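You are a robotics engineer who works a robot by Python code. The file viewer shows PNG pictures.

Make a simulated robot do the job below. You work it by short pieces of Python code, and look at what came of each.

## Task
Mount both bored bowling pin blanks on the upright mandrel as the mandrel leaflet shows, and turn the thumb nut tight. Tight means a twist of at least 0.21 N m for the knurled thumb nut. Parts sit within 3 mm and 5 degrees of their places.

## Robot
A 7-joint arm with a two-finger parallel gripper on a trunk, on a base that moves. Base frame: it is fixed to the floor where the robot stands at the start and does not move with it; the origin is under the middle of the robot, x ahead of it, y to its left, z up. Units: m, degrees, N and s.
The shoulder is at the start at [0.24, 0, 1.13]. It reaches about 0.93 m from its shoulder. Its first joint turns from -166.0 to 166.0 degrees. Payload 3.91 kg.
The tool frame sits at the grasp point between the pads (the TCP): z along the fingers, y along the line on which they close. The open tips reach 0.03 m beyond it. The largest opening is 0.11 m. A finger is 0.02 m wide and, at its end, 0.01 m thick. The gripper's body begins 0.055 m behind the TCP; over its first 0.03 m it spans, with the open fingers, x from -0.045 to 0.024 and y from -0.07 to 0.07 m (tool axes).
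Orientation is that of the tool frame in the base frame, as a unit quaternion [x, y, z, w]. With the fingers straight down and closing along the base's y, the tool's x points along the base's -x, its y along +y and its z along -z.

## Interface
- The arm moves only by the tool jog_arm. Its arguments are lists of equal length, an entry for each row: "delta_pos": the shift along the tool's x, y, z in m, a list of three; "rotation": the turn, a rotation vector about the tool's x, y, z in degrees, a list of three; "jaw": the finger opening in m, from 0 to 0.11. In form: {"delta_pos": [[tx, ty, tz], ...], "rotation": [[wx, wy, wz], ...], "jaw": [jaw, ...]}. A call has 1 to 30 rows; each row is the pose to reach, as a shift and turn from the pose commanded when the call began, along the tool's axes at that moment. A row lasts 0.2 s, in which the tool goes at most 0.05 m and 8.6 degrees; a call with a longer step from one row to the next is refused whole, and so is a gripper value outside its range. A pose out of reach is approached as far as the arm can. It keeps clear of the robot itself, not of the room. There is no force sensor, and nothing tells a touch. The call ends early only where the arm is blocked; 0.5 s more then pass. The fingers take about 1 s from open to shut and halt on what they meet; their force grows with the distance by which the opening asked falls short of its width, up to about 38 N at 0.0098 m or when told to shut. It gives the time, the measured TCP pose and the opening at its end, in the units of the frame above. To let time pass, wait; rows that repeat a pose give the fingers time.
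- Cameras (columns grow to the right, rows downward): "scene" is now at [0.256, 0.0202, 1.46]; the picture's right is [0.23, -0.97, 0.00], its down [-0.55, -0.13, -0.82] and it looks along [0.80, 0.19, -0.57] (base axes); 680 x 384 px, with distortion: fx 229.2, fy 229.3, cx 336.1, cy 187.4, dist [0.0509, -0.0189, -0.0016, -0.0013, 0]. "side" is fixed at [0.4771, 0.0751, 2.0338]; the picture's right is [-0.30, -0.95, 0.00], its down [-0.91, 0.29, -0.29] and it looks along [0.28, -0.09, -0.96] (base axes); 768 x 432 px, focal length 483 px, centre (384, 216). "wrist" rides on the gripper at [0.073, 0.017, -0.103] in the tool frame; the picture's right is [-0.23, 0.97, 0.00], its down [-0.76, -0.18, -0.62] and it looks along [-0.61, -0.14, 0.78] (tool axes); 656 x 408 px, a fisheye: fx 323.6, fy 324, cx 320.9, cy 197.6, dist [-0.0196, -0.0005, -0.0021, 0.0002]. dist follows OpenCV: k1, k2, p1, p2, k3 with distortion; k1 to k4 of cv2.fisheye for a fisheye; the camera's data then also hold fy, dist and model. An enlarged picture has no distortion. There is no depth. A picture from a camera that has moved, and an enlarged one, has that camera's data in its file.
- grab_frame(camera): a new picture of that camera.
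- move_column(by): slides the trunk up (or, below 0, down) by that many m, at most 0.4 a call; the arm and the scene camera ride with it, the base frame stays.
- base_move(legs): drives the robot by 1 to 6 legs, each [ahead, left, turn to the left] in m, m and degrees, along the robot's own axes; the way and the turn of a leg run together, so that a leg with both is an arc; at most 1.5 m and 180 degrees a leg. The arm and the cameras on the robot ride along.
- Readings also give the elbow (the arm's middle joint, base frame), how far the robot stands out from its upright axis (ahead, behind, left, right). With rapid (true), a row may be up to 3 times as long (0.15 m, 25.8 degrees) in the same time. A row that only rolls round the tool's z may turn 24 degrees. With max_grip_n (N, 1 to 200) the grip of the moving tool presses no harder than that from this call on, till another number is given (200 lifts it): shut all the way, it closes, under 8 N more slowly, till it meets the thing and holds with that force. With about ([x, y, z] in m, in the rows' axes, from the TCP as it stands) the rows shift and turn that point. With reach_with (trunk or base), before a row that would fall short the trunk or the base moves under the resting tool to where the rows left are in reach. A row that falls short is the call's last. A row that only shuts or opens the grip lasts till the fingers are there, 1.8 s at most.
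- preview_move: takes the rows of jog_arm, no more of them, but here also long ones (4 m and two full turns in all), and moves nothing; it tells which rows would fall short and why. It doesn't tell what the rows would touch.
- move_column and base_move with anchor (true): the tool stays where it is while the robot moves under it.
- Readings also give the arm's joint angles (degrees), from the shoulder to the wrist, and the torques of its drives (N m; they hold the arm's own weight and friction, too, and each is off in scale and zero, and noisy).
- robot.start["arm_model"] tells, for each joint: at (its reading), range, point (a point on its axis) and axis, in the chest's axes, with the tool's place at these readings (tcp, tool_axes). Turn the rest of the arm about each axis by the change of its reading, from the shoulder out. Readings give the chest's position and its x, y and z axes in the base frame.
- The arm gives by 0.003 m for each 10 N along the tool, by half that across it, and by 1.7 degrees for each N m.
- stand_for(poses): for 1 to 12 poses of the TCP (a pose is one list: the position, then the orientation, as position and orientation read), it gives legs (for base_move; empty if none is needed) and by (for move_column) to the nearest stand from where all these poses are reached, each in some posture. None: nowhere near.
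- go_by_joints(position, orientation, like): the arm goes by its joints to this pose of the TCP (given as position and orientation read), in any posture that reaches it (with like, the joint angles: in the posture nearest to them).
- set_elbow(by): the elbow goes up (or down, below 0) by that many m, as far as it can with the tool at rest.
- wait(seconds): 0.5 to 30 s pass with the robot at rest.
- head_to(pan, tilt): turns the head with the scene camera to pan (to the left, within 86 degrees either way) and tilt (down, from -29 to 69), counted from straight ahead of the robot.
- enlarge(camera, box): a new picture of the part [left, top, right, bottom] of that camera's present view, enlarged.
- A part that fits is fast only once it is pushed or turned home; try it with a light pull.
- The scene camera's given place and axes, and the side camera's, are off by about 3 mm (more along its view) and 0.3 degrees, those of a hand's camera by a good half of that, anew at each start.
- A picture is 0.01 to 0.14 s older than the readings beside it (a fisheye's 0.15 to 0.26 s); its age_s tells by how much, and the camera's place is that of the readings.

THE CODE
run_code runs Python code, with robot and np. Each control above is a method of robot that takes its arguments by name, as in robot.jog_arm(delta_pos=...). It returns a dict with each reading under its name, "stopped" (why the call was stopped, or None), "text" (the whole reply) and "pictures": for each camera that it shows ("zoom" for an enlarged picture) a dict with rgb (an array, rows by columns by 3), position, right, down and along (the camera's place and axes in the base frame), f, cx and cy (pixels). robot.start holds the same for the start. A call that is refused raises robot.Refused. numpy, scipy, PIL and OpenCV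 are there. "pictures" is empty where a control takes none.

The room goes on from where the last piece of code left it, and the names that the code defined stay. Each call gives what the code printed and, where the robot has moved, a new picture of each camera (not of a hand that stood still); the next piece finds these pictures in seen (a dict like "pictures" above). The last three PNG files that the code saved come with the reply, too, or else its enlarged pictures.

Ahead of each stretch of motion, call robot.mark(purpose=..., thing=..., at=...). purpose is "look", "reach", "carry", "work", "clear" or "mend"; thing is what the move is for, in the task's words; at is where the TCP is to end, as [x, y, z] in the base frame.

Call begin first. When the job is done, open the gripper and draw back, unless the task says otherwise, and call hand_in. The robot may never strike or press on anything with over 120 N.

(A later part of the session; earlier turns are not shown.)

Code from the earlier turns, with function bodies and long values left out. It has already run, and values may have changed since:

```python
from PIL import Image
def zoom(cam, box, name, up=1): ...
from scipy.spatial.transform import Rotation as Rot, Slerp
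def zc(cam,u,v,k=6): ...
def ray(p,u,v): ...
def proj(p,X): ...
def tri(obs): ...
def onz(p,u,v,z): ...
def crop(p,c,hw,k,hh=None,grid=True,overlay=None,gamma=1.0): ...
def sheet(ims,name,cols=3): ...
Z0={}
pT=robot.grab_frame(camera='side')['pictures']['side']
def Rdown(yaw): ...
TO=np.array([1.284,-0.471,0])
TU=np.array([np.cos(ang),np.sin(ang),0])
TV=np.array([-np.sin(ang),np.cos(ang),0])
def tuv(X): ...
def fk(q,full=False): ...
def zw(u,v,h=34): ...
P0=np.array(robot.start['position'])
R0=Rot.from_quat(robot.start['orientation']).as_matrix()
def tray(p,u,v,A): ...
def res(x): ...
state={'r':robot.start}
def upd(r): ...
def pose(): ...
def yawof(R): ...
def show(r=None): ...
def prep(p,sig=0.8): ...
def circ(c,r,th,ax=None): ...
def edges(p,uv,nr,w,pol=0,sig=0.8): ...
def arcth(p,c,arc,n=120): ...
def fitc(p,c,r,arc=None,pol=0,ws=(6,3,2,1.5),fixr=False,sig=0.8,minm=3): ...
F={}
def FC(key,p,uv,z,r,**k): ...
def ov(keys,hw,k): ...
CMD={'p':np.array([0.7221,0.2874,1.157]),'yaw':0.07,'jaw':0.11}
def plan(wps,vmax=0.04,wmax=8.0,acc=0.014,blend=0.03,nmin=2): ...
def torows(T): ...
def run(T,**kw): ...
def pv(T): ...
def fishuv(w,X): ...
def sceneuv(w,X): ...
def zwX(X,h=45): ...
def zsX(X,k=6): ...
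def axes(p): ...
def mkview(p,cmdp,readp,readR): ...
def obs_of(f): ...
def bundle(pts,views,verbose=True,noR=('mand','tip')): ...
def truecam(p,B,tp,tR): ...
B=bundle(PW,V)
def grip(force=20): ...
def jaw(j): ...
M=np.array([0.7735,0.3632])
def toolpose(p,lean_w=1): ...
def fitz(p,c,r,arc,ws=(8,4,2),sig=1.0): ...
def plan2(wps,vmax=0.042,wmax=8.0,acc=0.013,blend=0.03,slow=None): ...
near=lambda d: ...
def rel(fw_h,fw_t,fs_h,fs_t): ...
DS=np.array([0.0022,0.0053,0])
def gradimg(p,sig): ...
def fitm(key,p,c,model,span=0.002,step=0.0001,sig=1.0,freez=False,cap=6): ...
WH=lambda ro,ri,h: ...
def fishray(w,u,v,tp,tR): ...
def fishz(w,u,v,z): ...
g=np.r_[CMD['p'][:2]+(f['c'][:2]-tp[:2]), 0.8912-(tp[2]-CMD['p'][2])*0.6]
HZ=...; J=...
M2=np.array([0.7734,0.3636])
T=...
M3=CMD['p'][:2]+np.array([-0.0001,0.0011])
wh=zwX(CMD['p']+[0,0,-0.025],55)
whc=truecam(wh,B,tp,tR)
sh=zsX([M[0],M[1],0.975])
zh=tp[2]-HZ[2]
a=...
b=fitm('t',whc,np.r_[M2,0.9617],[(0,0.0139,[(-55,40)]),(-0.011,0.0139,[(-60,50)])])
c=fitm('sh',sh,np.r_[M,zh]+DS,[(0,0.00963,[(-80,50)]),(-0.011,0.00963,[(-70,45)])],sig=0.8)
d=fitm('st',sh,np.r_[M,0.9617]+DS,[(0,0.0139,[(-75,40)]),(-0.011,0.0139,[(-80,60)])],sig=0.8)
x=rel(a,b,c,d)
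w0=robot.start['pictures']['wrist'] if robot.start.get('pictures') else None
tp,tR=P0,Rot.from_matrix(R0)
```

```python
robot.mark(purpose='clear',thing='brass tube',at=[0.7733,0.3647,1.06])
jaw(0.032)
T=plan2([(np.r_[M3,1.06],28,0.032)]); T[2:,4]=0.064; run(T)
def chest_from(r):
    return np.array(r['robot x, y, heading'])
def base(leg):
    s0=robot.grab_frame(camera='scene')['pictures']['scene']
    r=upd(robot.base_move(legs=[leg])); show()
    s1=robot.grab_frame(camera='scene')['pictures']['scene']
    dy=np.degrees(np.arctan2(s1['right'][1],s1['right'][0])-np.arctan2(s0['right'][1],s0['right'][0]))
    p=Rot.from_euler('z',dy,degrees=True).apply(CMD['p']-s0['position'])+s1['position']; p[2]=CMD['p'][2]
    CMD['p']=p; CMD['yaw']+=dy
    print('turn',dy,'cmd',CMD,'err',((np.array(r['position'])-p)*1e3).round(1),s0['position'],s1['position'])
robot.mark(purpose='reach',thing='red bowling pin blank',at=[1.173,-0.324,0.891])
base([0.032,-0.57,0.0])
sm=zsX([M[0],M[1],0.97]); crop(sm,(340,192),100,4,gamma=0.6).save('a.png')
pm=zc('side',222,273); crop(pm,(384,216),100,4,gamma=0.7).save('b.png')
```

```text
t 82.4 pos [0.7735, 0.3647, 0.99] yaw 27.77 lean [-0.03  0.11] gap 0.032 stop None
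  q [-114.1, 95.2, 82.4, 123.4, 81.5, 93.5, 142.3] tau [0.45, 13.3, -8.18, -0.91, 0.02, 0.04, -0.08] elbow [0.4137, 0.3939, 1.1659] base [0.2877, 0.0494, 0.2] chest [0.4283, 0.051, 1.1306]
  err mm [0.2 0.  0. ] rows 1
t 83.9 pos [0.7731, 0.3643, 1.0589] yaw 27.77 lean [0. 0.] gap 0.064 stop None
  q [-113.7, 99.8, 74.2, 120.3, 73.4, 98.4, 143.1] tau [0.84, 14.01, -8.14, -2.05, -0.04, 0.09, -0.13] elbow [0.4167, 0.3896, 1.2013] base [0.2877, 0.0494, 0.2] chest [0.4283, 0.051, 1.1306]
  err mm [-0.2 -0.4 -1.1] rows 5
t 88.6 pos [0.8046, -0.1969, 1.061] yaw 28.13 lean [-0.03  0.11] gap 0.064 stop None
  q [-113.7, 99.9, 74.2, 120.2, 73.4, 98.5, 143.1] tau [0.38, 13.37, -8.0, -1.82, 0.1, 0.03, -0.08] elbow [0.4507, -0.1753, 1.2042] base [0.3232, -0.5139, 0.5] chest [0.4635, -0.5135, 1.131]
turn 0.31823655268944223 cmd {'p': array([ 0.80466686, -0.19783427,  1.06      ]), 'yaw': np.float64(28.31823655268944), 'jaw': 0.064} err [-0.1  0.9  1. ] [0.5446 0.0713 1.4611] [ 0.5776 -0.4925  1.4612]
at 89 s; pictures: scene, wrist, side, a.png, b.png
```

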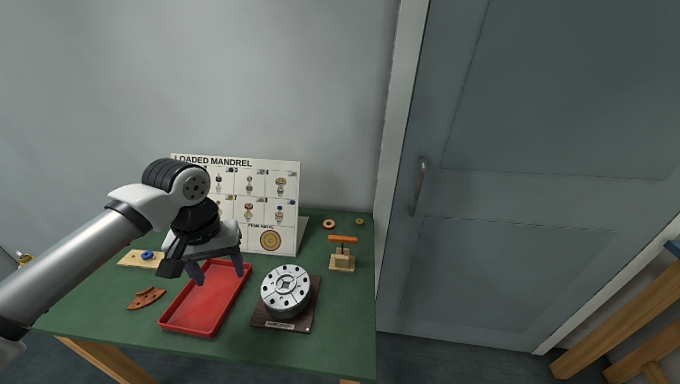

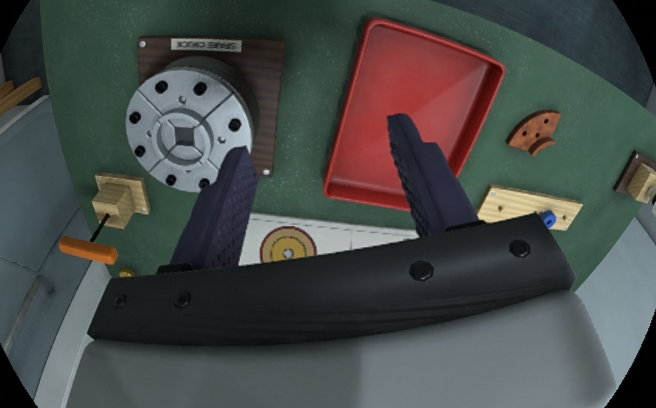

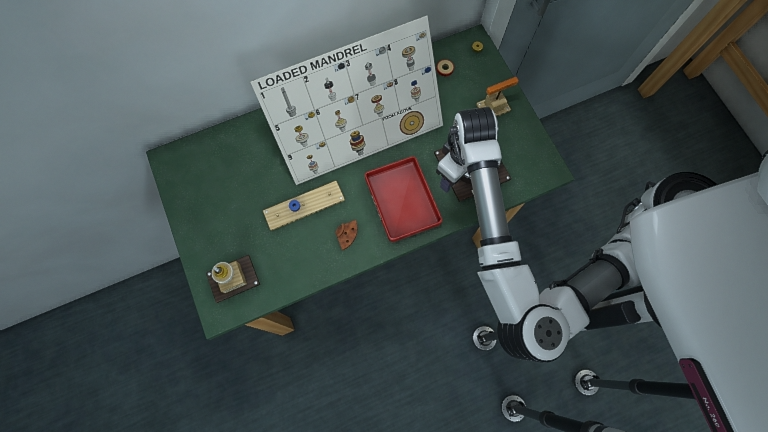

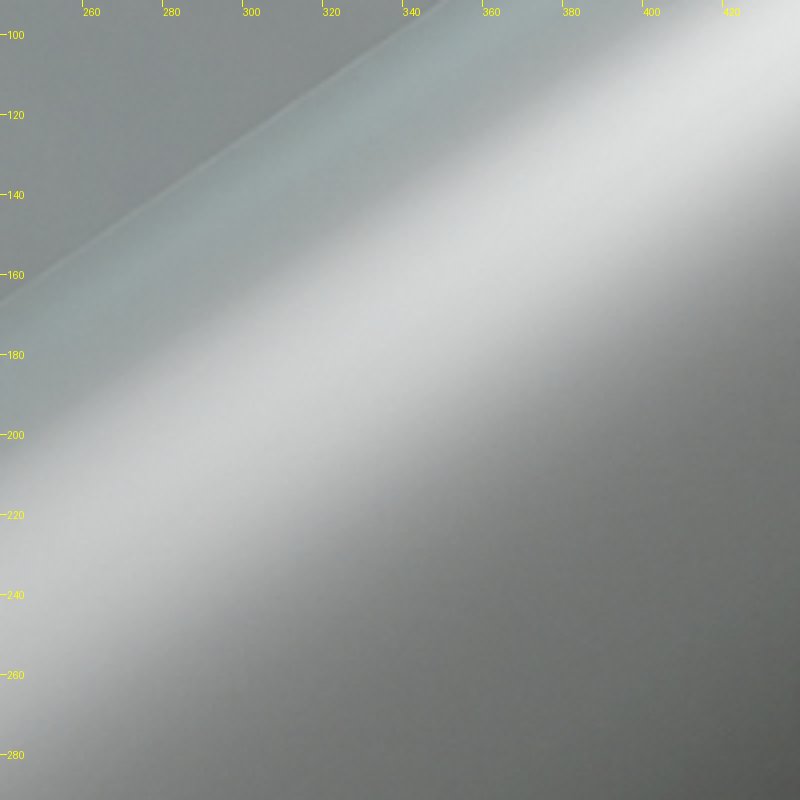

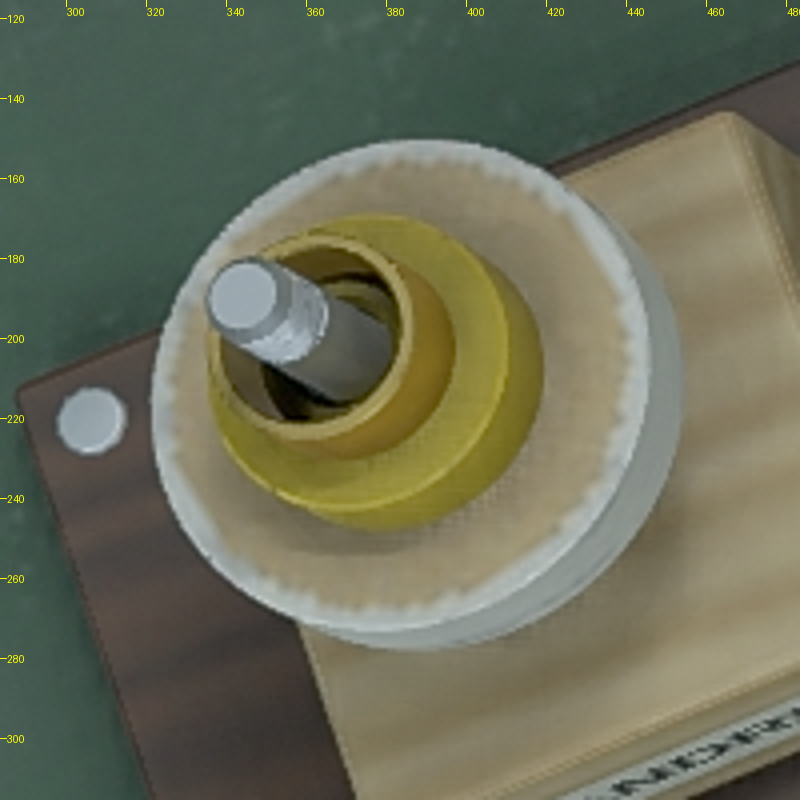

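```python
pq=zoom('scene',[270,150,440,280],'a.png',2)
pk=zoom('side',[410,0,560,110],'b.png',2)
```

```text
at 89 s; pictures: a.png, b.png
```

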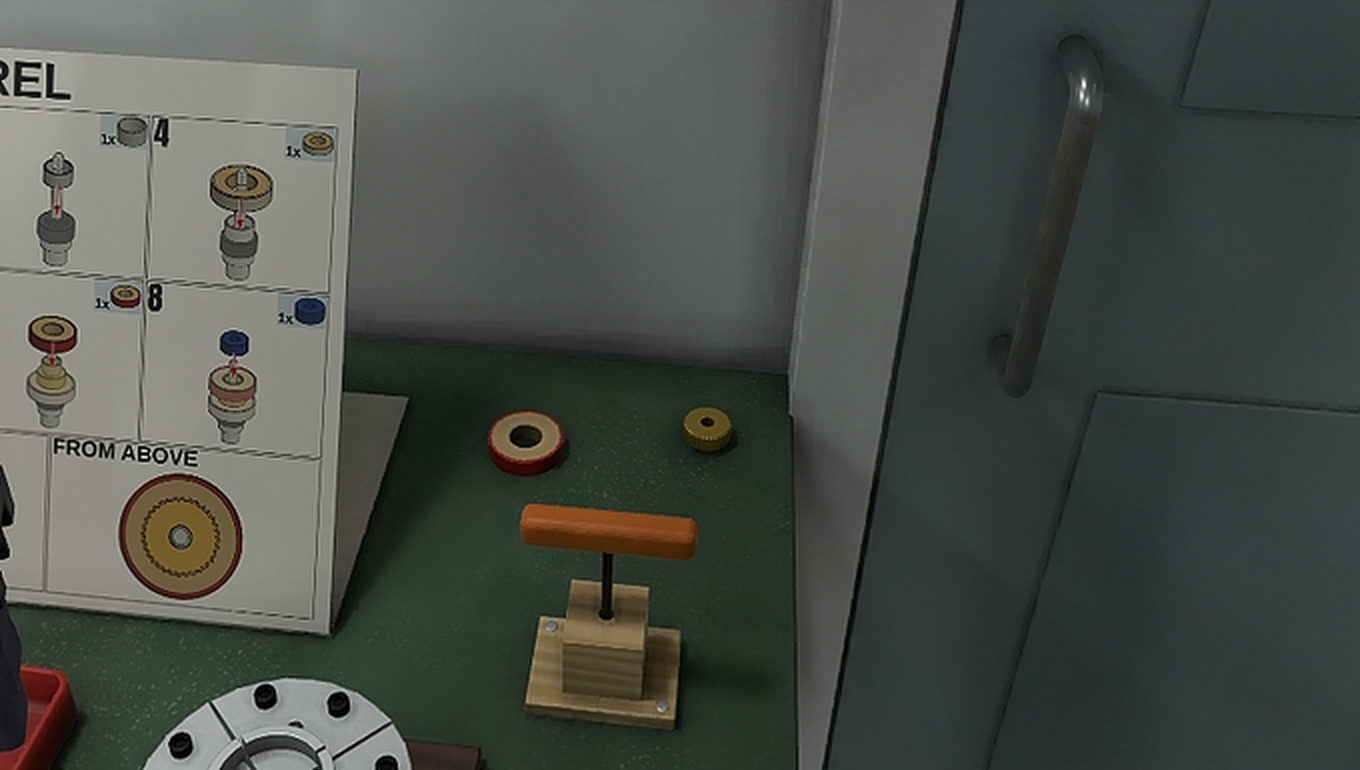

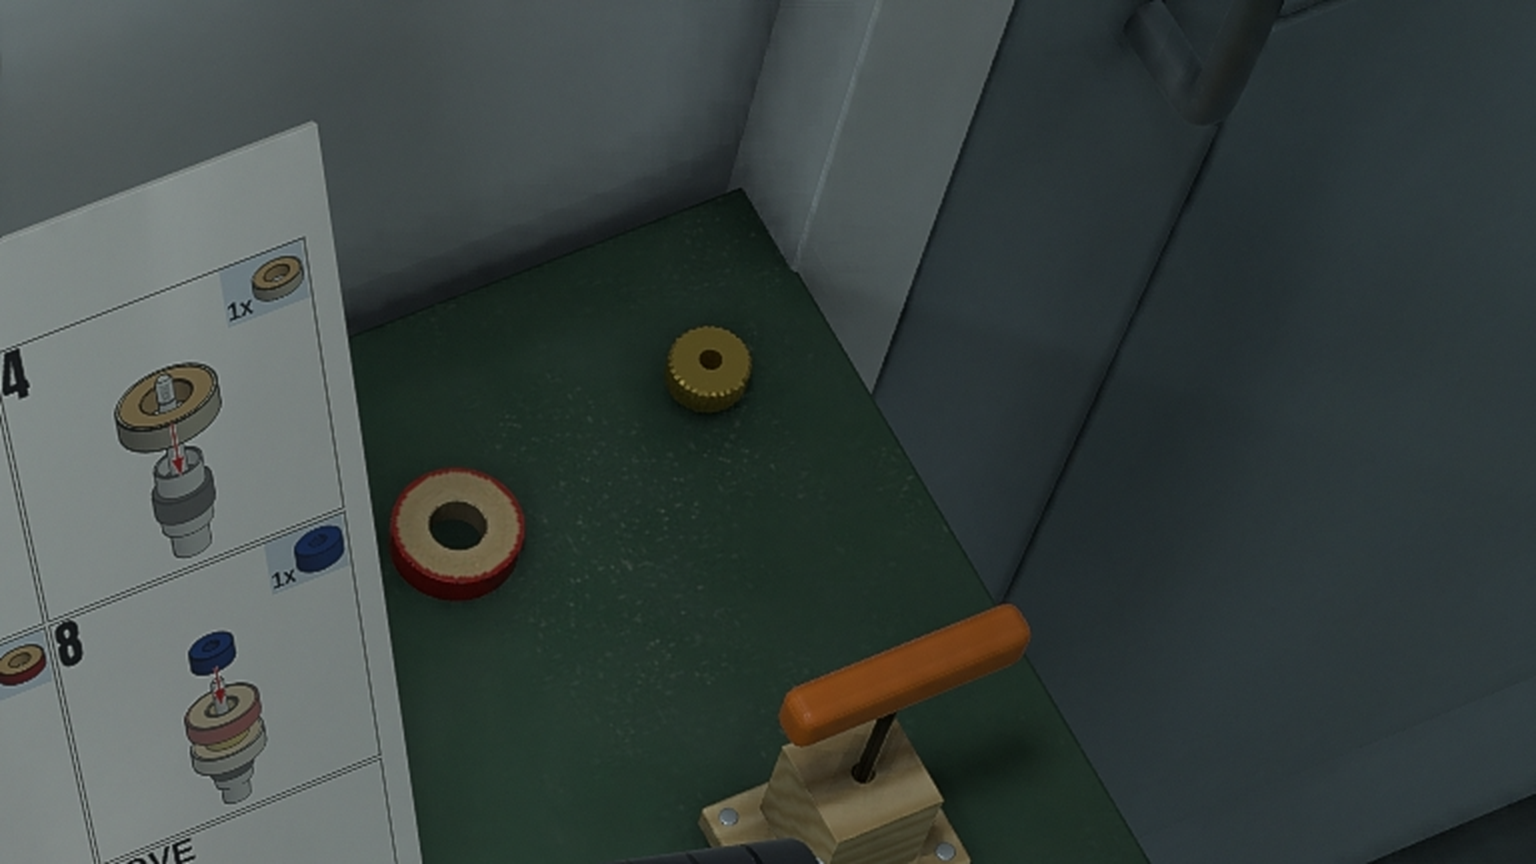

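```python
Q={}
for n,a,b in [('leafTR',(358,70),(316,122)),('red',(526,436),(458,525)),('nut',(708,422),(711,359)),('frame',(792,416),(796,270)),('corner',(789,374),(742,189)),('keyL',(522,520),(785,712)),('keyR',(697,533),(1027,625)),('handle',(1016,385),(1205,105))]:
    X,e=tri([(pq,a[0]/2,a[1]/2),(pk,b[0]/2,b[1]/2)]); Q[n]=X; print(n,X.round(4),tuv(X).round(4),np.round(e[0],4))
print('back foot',tuv(onz(pq,408/2,398/2,0.865)).round(4),'front foot',tuv(onz(pq,331/2,633/2,0.865)).round(4))
def XY(u,v,z): return TO+u*TU+v*TV+[0,0,z]
RD=np.array([1.1730,-0.3240])
goal=np.r_[RD-0.010*TV[:2]-0.006*TU[:2],0.96]
T=plan2([(XY(-0.29,0.15,1.06),16,0.064),(np.r_[goal[:2]-0.015*TU[:2],1.055],12,0.064),(goal,12,0.064)],blend=[0.08,0.06],vmax=0.044)
print(np.array([tuv(t[:3]) for t in T]).round(3)); pv(T)
```

```text
leafTR [ 1.156  -0.2415  1.1313] [-0.1029  0.2418  1.1313] 0.0009
red [ 1.1698 -0.3218  0.8814] [-0.0977  0.1605  0.8814] 0.0005
nut [ 1.2043 -0.4287  0.8854] [-0.0748  0.0505  0.8854] 0.0006
frame [ 1.2401 -0.4782  0.8694] [-0.0444 -0.0025  0.8694] 0.001
corner [ 1.2782 -0.4718  0.8708] [-5.800e-03 -2.000e-04  8.708e-01] 0.0005
keyL [ 1.0158 -0.3636  0.9782] [-0.2553  0.1353  0.9782] 0.001
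keyR [ 1.0198 -0.446   0.9845] [-0.2601  0.0529  0.9845] 0.0002
handle [ 1.2117 -0.6014  0.9444] [-0.0858 -0.122   0.9444] 0.0004
back foot [-0.0559  0.2455  0.865 ] front foot [-0.2454  0.2437  0.865 ]
[[-0.441  0.315  1.06 ]
 [-0.425  0.298  1.06 ]
 [-0.401  0.271  1.06 ]
 [-0.372  0.239  1.06 ]
 [-0.342  0.207  1.06 ]
 [-0.309  0.179  1.06 ]
 [-0.27   0.159  1.059]
 [-0.227  0.15   1.058]
 [-0.184  0.149  1.057]
 [-0.141  0.148  1.05 ]
 [-0.112  0.148  1.02 ]
 [-0.105  0.148  0.988]
 [-0.102  0.148  0.968]
 [-0.101  0.148  0.96 ]]
every row is in reach
at 89 s; pictures: scene, wrist, side
```

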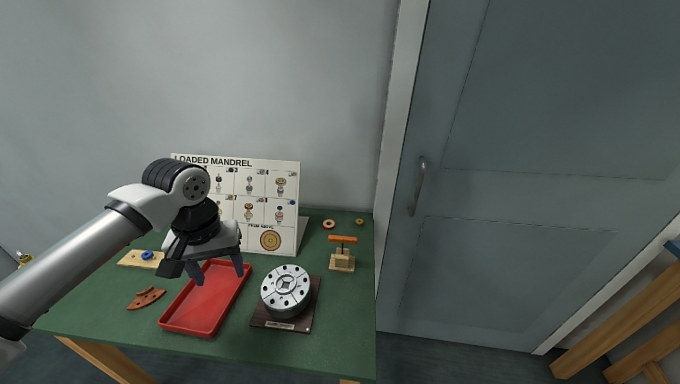

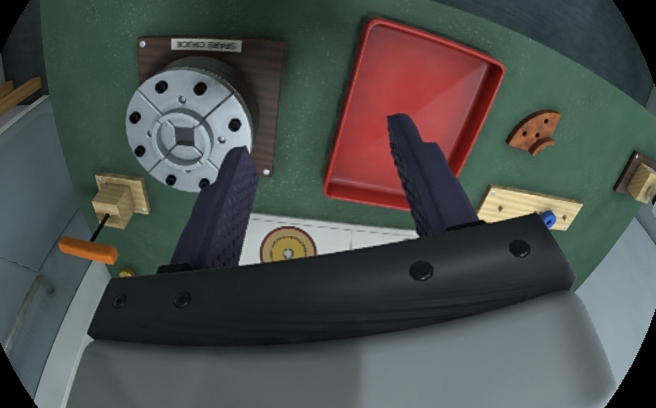

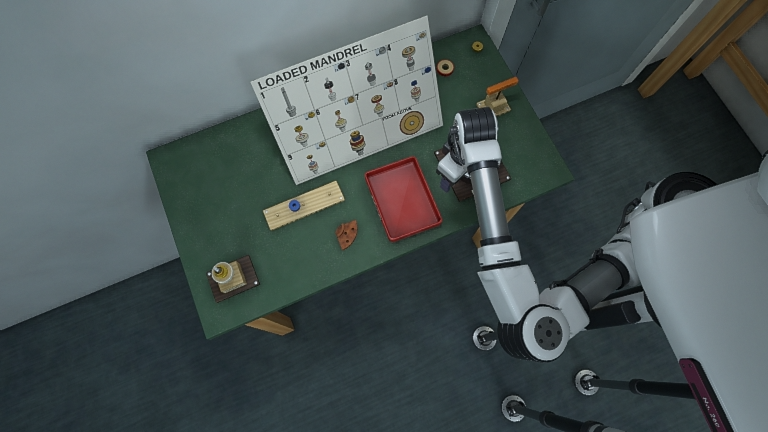

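```python
run(T); upd(robot.wait(seconds=0.5))
p=zwX(np.r_[RD,0.872],50); tp,tR=toolpose(p); pc=truecam(p,B,tp,tR); print(tp)
crop(pc,(328,328),328,1,gamma=0.8).save('a.png')
pq=zoom('scene',[250,120,400,260],'b.png',2)
pk=zoom('side',[390,0,560,110],'c.png',2)
```

```text
t 91.9 pos [1.1676, -0.3335, 0.9609] yaw 11.93 lean [0. 0.] gap 0.064 stop None
  q [-50.7, 95.4, 92.4, 69.3, 84.2, 89.8, 149.8] tau [0.02, 20.58, -8.26, -0.36, 0.08, -0.03, -0.13] elbow [0.8153, -0.2578, 1.165] base [0.3232, -0.5136, 0.5] chest [0.4622, -0.5123, 1.1322]
  err mm [-0.5  1.1  0.9] rows 14
[ 1.16786442 -0.3338885   0.96045191]
at 92 s; pictures: scene, wrist, side, a.png, b.png, c.png
```

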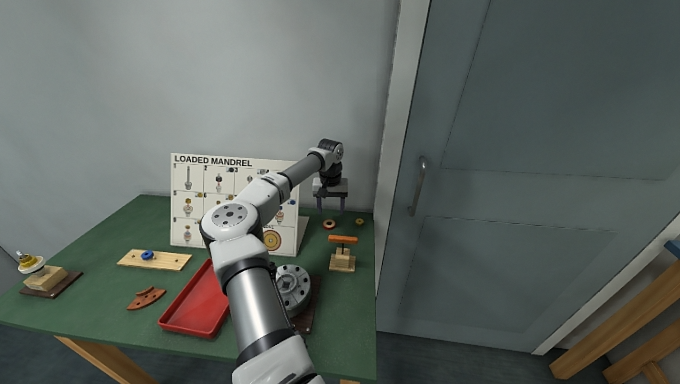

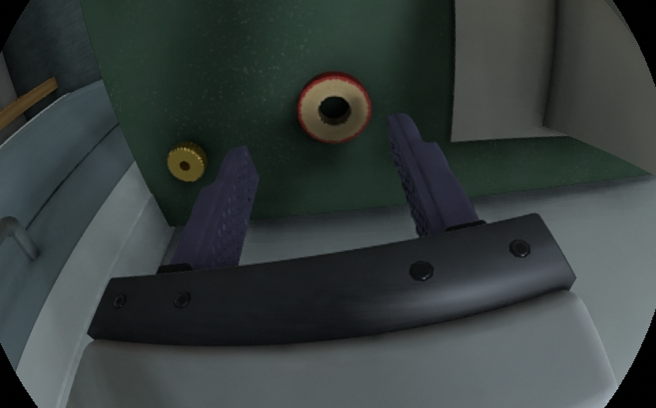

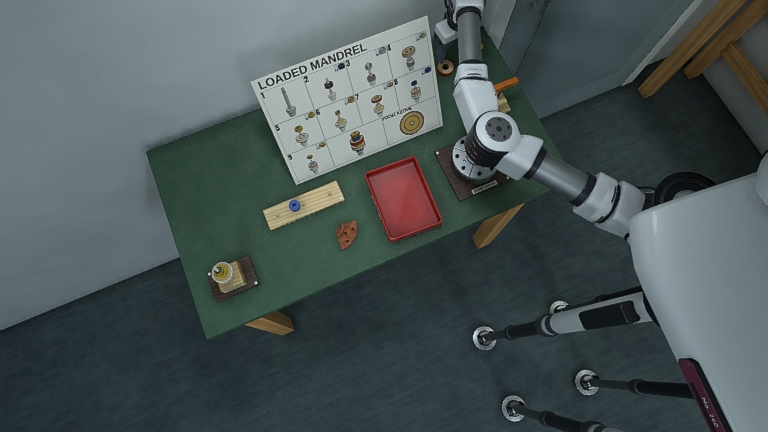

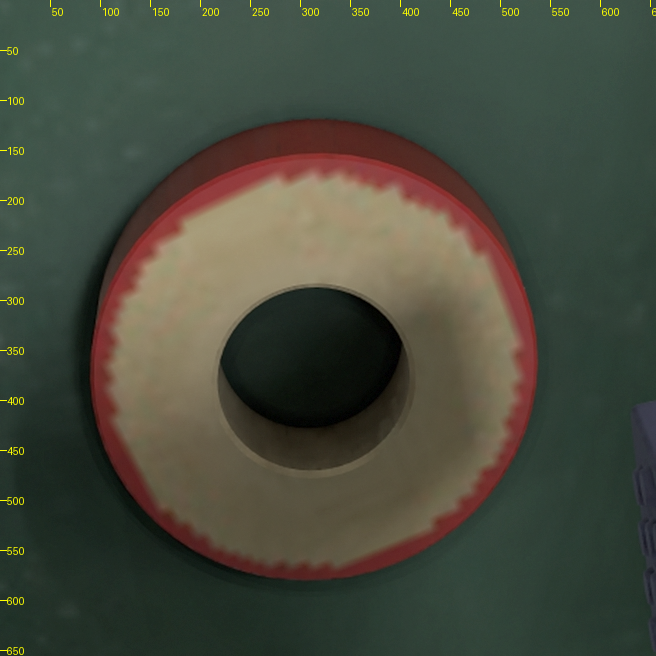

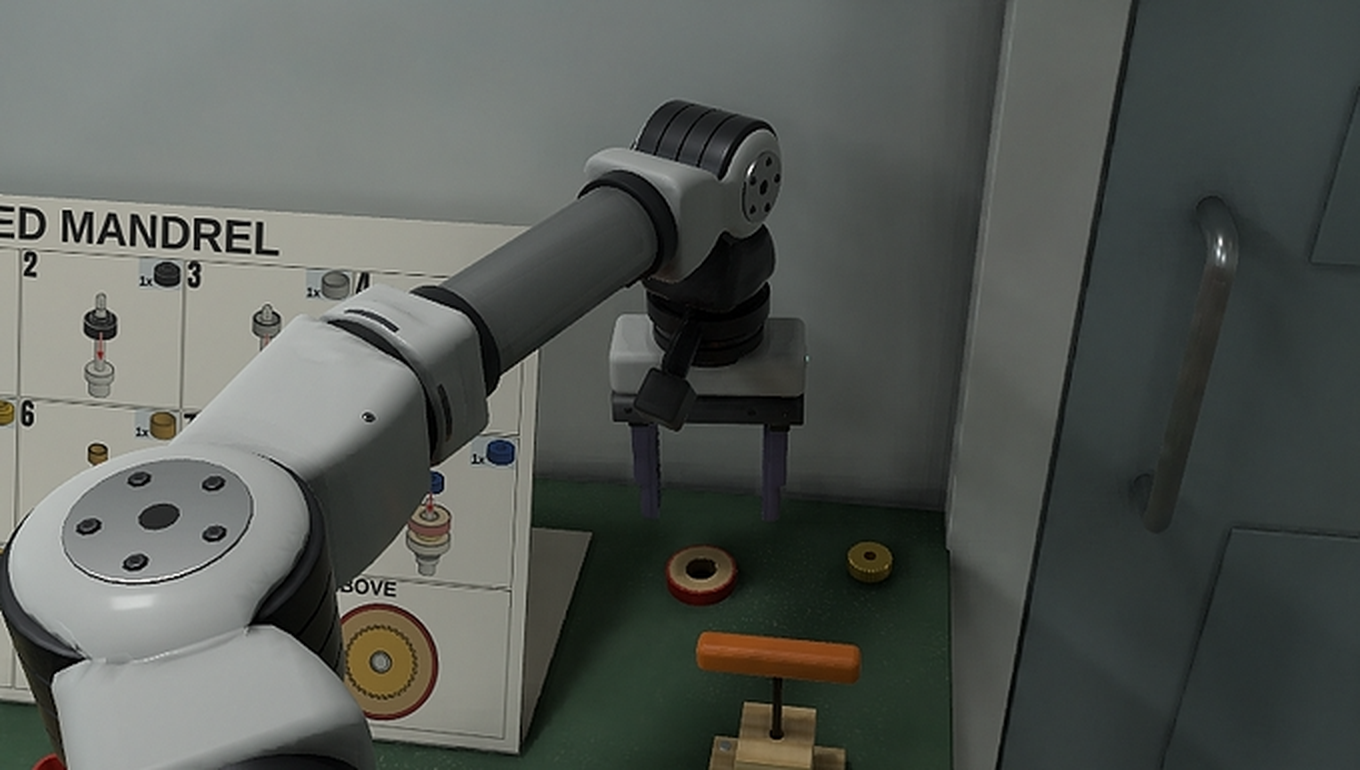

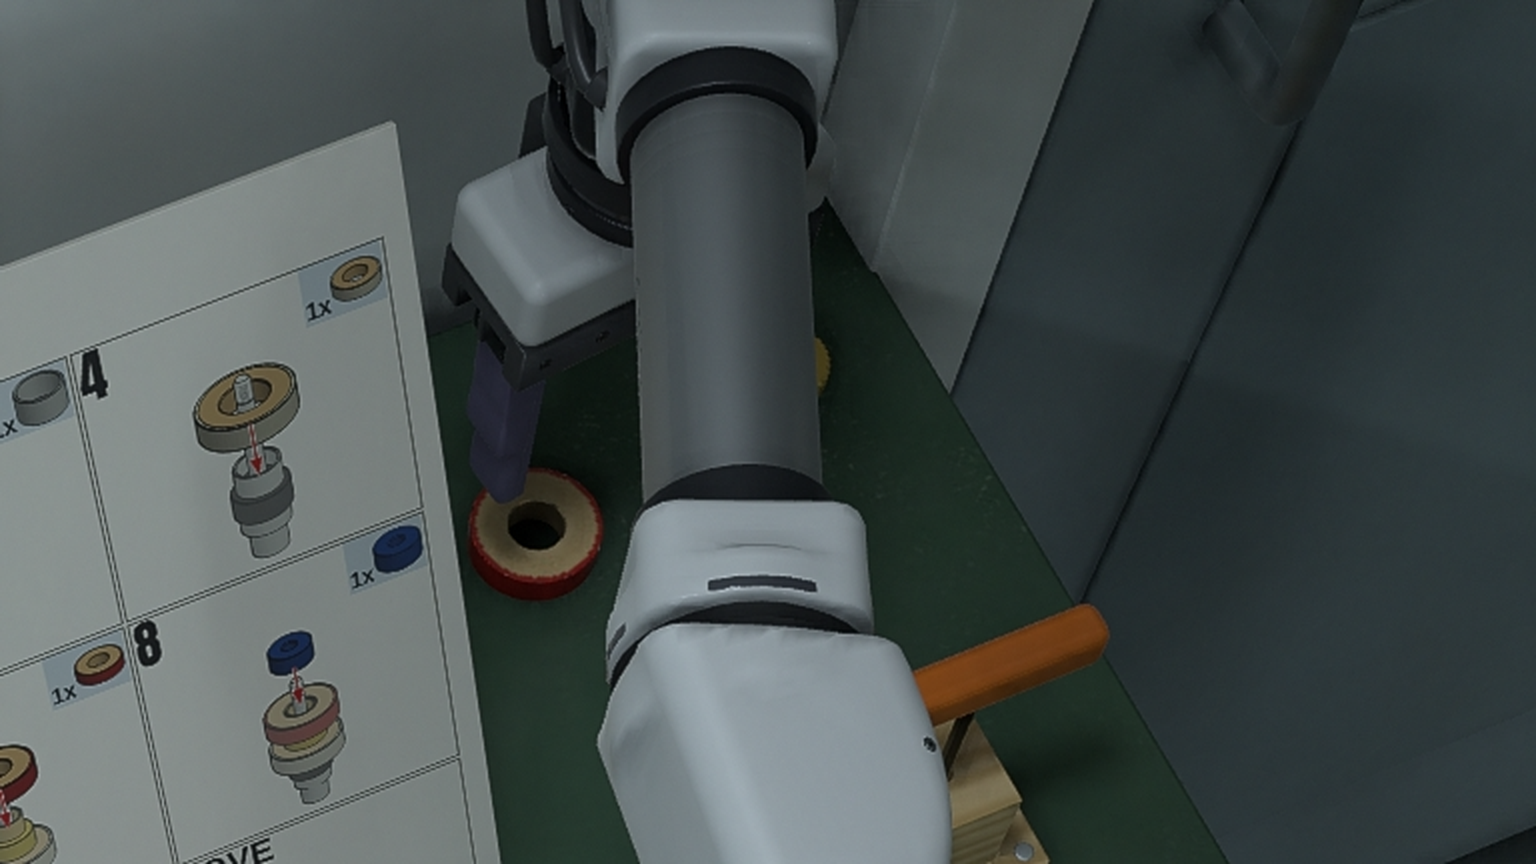

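```python
fi=FC('ri',pc,(314,378),0.8738,0.0101,ws=(6,3,2,1.5),arc=[(-55,55),(110,250)],minm=1.5)
f2=fitc(pc,fi['c'],0.0237,arc=[(-60,60),(80,280)],ws=(6,3,2,1.5)); F['ro']=f2; print(f2['c'],f2['r']*2,f2['mad'])
print('bottom',fitz(pc,f2['c']-[0,0,0.0105],f2['r'],[(-50,50)]), fitz(pc,fi['c']-[0,0,0.0105],fi['r'],[(130,230)]))
w=seen['wrist']
print('red',tuv(f2['c']).round(4),'leaflet foot',[tuv(fishz(w,u,v,0.865)).round(4) for u,v in [(452,141),(456,20)]])
print('table corner',tuv(fishz(w,172,225,0.8625)).round(4),'frame',tuv(fishz(w,150,189,0.8625)).round(4))
pn=zw(187,161,40); pnc=truecam(pn,B,tp,tR)
pfz=zw(150,185,50); pfc=truecam(pfz,B,tp,tR)
sheet([ov(['ri','ro'],300,1),crop(pnc,(328,328),300,1,gamma=0.7),crop(pfc,(328,328),300,1,gamma=0.6)],'a.png')
# size of the red blank from the side camera
p=Z0['red'][1]; fs=fitm('sidered',p,[1.1745,-0.323,0.8745],[(0,0.0235,None),(-0.011,0.0235,[(-60,60)])],span=0.003); print(fitc(p,fs['c'],0.0235,ws=(2,1.5),arc=[(-50,50),(80,280)])['r']*2)
p=Z0['white'][1]; print(fitc(p,F[('side','white')]['c'],0.0234,ws=(2,1.5),arc=[(-50,50),(80,280)])['r']*2)
```

```text
ri [ 1.1746 -0.3246  0.8738] D 20.05 mad 0.15 84
[ 1.17463727 -0.32458143  0.8738    ] 0.046642894431285914 0.15471185957202077
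bottom 0.8625528692919968 0.8630550061359267
red [-0.0932  0.1572  0.8738] leaflet foot [array([-0.059 ,  0.2405,  0.865 ]), array([-0.1472,  0.2397,  0.865 ])]
table corner [-0.0027 -0.0011  0.8625] frame [-0.045  -0.0049  0.8625]
sidered [1174.63 -324.54  874.5 ] mad 0.19 n 161/161
0.046890482708283
0.04680827061940185
at 92 s; pictures: a.png
```

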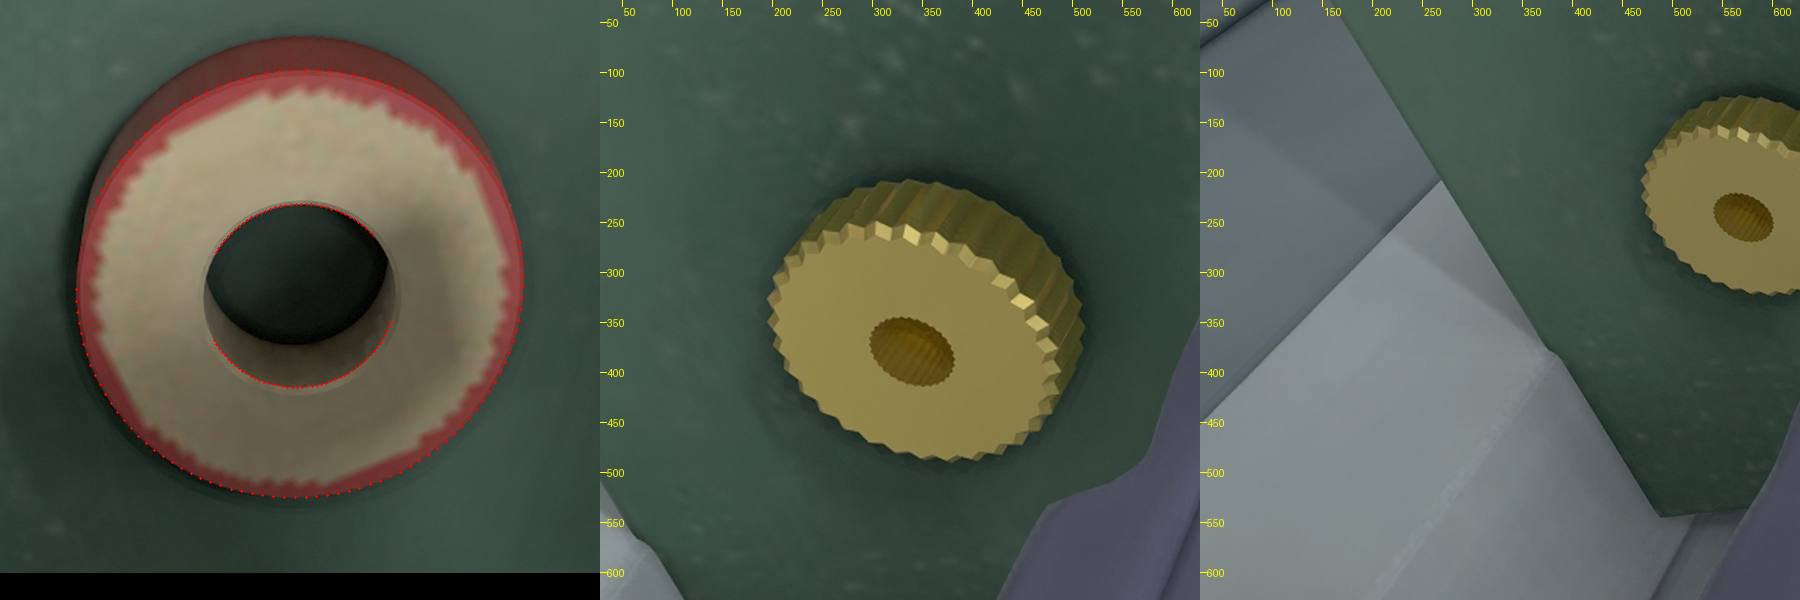

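```python
NUT=onz(pnc,340.5,379.5,0.8777); FR=onz(pfc,380,380,0.8625); print('nut',NUT,tuv(NUT),'frame',FR,tuv(FR),'corner',tuv(onz(pfc,489,545,0.8625)))
g=np.r_[CMD['p'][:2]+(f2['c'][:2]-tp[:2]), 0.8909]; print(g)
T=plan2([(g+[0,0,0.028],12,0.058),(g,12,0.058)],acc=0.009,blend=0.018); T[:,4]=0.058
run(T); upd(robot.wait(seconds=0.5))
p=zwX(np.r_[g[:2],0.872],70); tp,tR=toolpose(p); pc=truecam(p,B,tp,tR)
a=fitm('h',pc,np.r_[g[:2],0.8738],WH(0.0233,0.01002,0.0111),span=0.003,freez=True); HZ=tR.inv().apply(a['c']-tp); print('in tool',HZ*1e3)
if abs(HZ[0])<0.003 and abs(HZ[1])<0.003:
    J=0.0435
    r=run(np.array([np.r_[CMD['p'],CMD['yaw'],J]]),max_grip_n=7.5)
    p=zwX(np.r_[g[:2],0.872],70); tp,tR=toolpose(p); pc=truecam(p,B,tp,tR)
    a=fitm('h',pc,np.r_[g[:2],0.8738],WH(0.0233,0.01002,0.0111),span=0.003,freez=True); HZ=tR.inv().apply(a['c']-tp); print('in tool',HZ*1e3)
pq=zoom('scene',[250,120,400,260],'b.png',1.5)
pk=zoom('side',[390,0,560,110],'c.png',1.5)
```

```text
nut [ 1.20922822 -0.43181909  0.8777    ] [-0.0701849   0.04690462  0.8777    ] frame [ 1.24496548 -0.48089639  0.8625    ] [-0.03986514 -0.00569239  0.8625    ] corner [-3.72079274e-04 -4.27406763e-03  8.62500000e-01]
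[ 1.17486947 -0.32527389  0.8909    ]
t 94.0 pos [1.1755, -0.3235, 0.8919] yaw 11.93 lean [-0.11 -0.01] gap 0.0588 stop None
  q [-49.5, 90.1, 95.9, 66.3, 87.5, 84.7, 151.8] tau [0.86, 21.19, -7.83, -0.69, 0.05, 0.03, -0.06] elbow [0.8219, -0.2603, 1.1276] base [0.3232, -0.5136, 0.5] chest [0.4622, -0.5123, 1.1322]
  err mm [0.6 1.8 1. ] rows 6
h [1174.88 -324.1   873.18] mad 0.29 n 165/165
in tool [-1.07149054e-02  7.05125288e-01  1.78295336e+01]
t 96.5 pos [1.1756, -0.3235, 0.8918] yaw 11.93 lean [-0.11 -0.01] gap 0.0458 stop None
  q [-49.5, 90.1, 95.9, 66.2, 87.5, 84.7, 151.8] tau [0.62, 21.22, -7.96, -0.31, 0.04, 0.04, -0.09] elbow [0.8219, -0.2603, 1.1276] base [0.3232, -0.5136, 0.5] chest [0.4622, -0.5123, 1.1322]
  err mm [0.7 1.8 0.9] rows 1
h [1175.04 -324.82  873.24] mad 0.28 n 165/165
in tool [-0.04604841 -0.04006736 17.74659997]
at 97 s; pictures: scene, wrist, side, b.png, c.png
```

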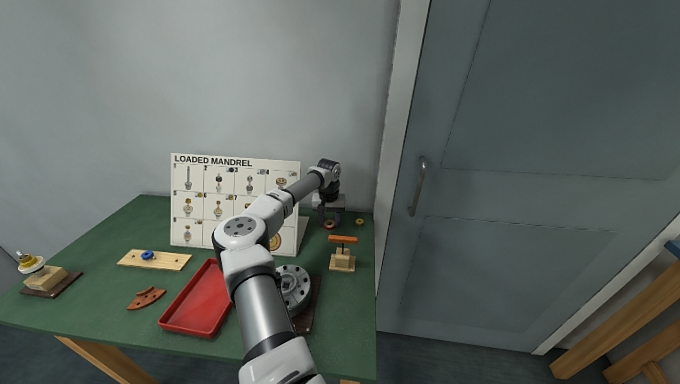

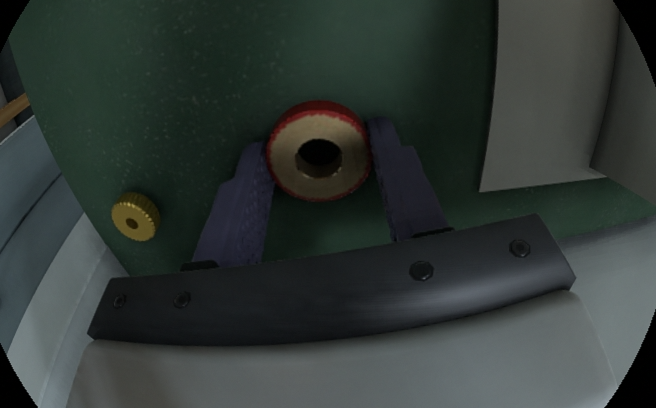

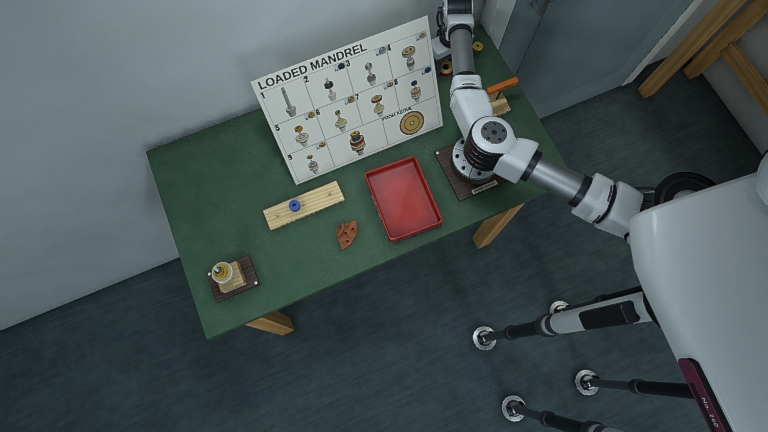

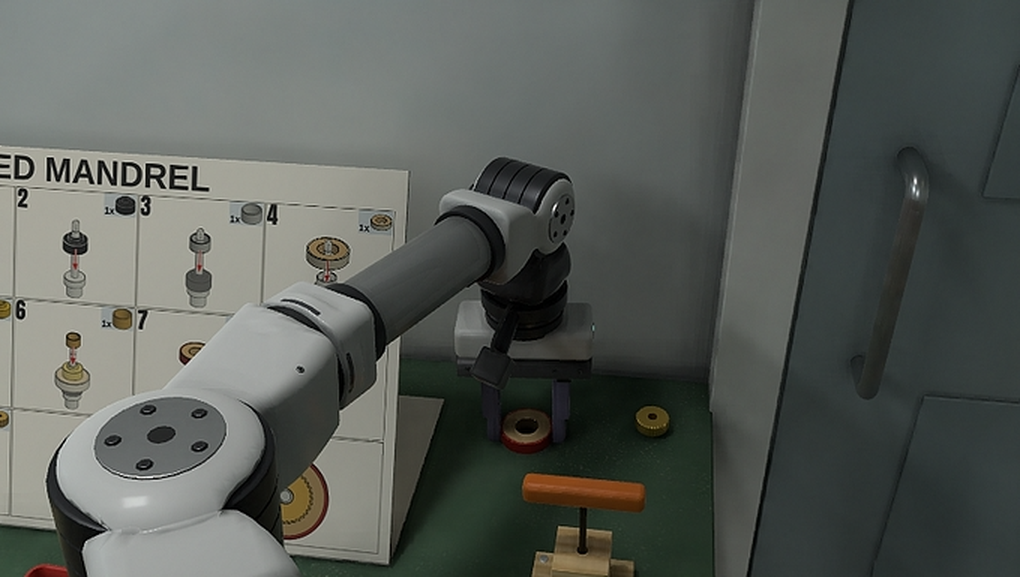

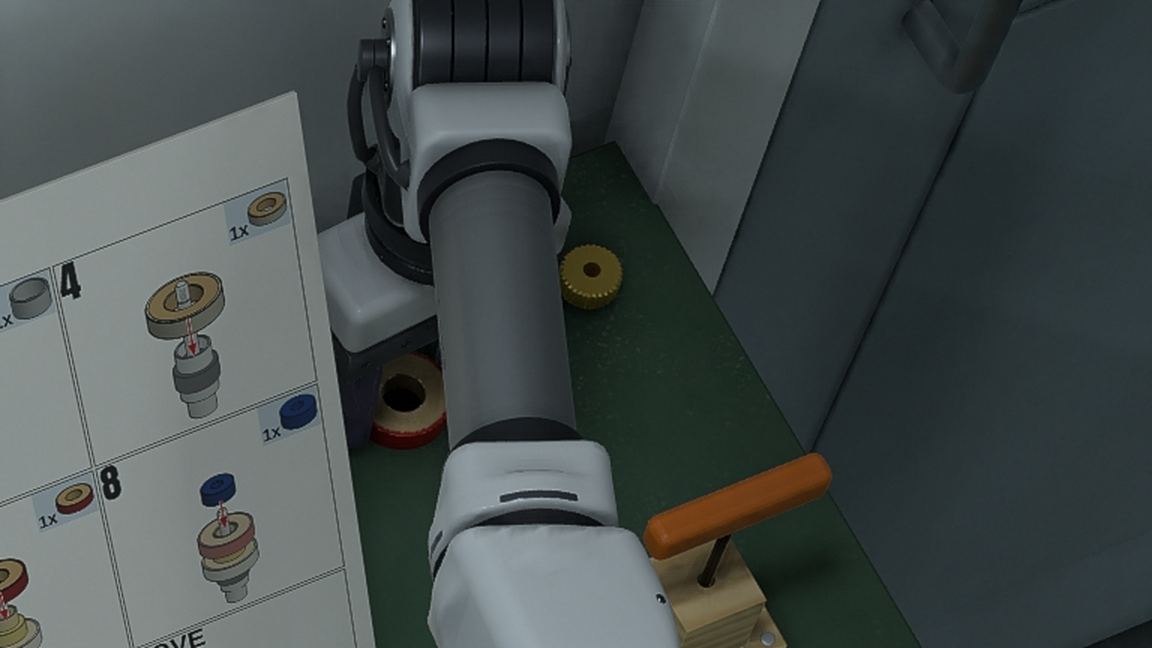

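```python
pn2=zwX(NUT,40); pn2c=truecam(pn2,B,tp,tR)
fa_=fitc(pnc,NUT,0.0042,ws=(6,3,2)); fb_=fitc(pn2c,NUT,0.0042,ws=(12,6,3,2)); print(fa_['c'],fa_['r'],fa_['mad'],fb_['c'],fb_['r'],fb_['mad'])
print(tri([(pnc,*proj(pnc,fa_['c'])[0]),(pn2c,*proj(pn2c,fb_['c'])[0])]))
crop(pn2c,(328,328),300,2,gamma=0.7).save('a.png')
robot.mark(purpose='carry',thing='red bowling pin blank',at=[0.7733,0.3637,0.991])
T=plan2([(np.r_[g[:2]-0.008*TV[:2]-0.006*TU[:2],1.058],12,J),(XY(-0.29,0.15,1.062),16,J),([0.805,-0.203,1.062],28.3,J)],blend=[0.06,0.08],vmax=0.044)
run(T)
b=np.array(state['r']['robot x, y, heading']); d=Rot.from_euler('z',-b[2],degrees=True).apply([0.2885-b[0],0.050-b[1],0]); print(d)
base([float(d[0]),float(d[1]),0.0])
wh=zwX(CMD['p']+[0,0,-0.06],90); tp,tR=toolpose(wh); whc=truecam(wh,B,tp,tR); sh=zsX([M[0],M[1],0.99])
crop(whc,(328,328),328,1,gamma=0.7).save('b.png'); crop(sh,(340,192),150,3,gamma=0.6).save('c.png')
```

```text
[ 1.20933035 -0.43188306  0.8777    ] 0.004235157074074399 0.3001396741652736 [ 1.20922355 -0.4307371   0.8777    ] 0.004211661028379488 0.3682469626346061
(array([ 1.21089681, -0.4328531 ,  0.8755833 ]), [0.00030828006950456993, 0.00030828006950456847])
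t 100.1 pos [0.8033, -0.2004, 1.0622] yaw 28.13 lean [-0.25  0.06] gap 0.0458 stop None
  q [-113.5, 100.3, 73.7, 120.8, 72.7, 98.6, 142.3] tau [0.7, 12.93, -7.6, -2.13, 0.13, -0.07, -0.03] elbow [0.4504, -0.1766, 1.2033] base [0.3232, -0.5136, 0.5] chest [0.4621, -0.5119, 1.1297]
  err mm [-1.7  2.6  0.2] rows 16
[-0.0297804   0.56388135  0.        ]
t 105.1 pos [0.7715, 0.3644, 1.0623] yaw 28.13 lean [-0.14  0.08] gap 0.0458 stop None
  q [-113.5, 100.3, 73.7, 120.7, 72.7, 98.6, 142.3] tau [0.34, 13.47, -8.05, -1.92, 0.08, 0.04, -0.12] elbow [0.418, 0.3878, 1.2034] base [0.2875, 0.0535, 0.5] chest [0.4288, 0.0534, 1.1306]
turn 0.0 cmd {'p': array([0.7714, 0.3625, 1.062 ]), 'yaw': np.float64(28.3), 'jaw': 0.0435} err [0.1 1.9 0.3] [ 0.5777 -0.4913  1.4595] [0.5441 0.0742 1.4595]
at 105 s; pictures: scene, wrist, side, a.png, b.png, c.png
```

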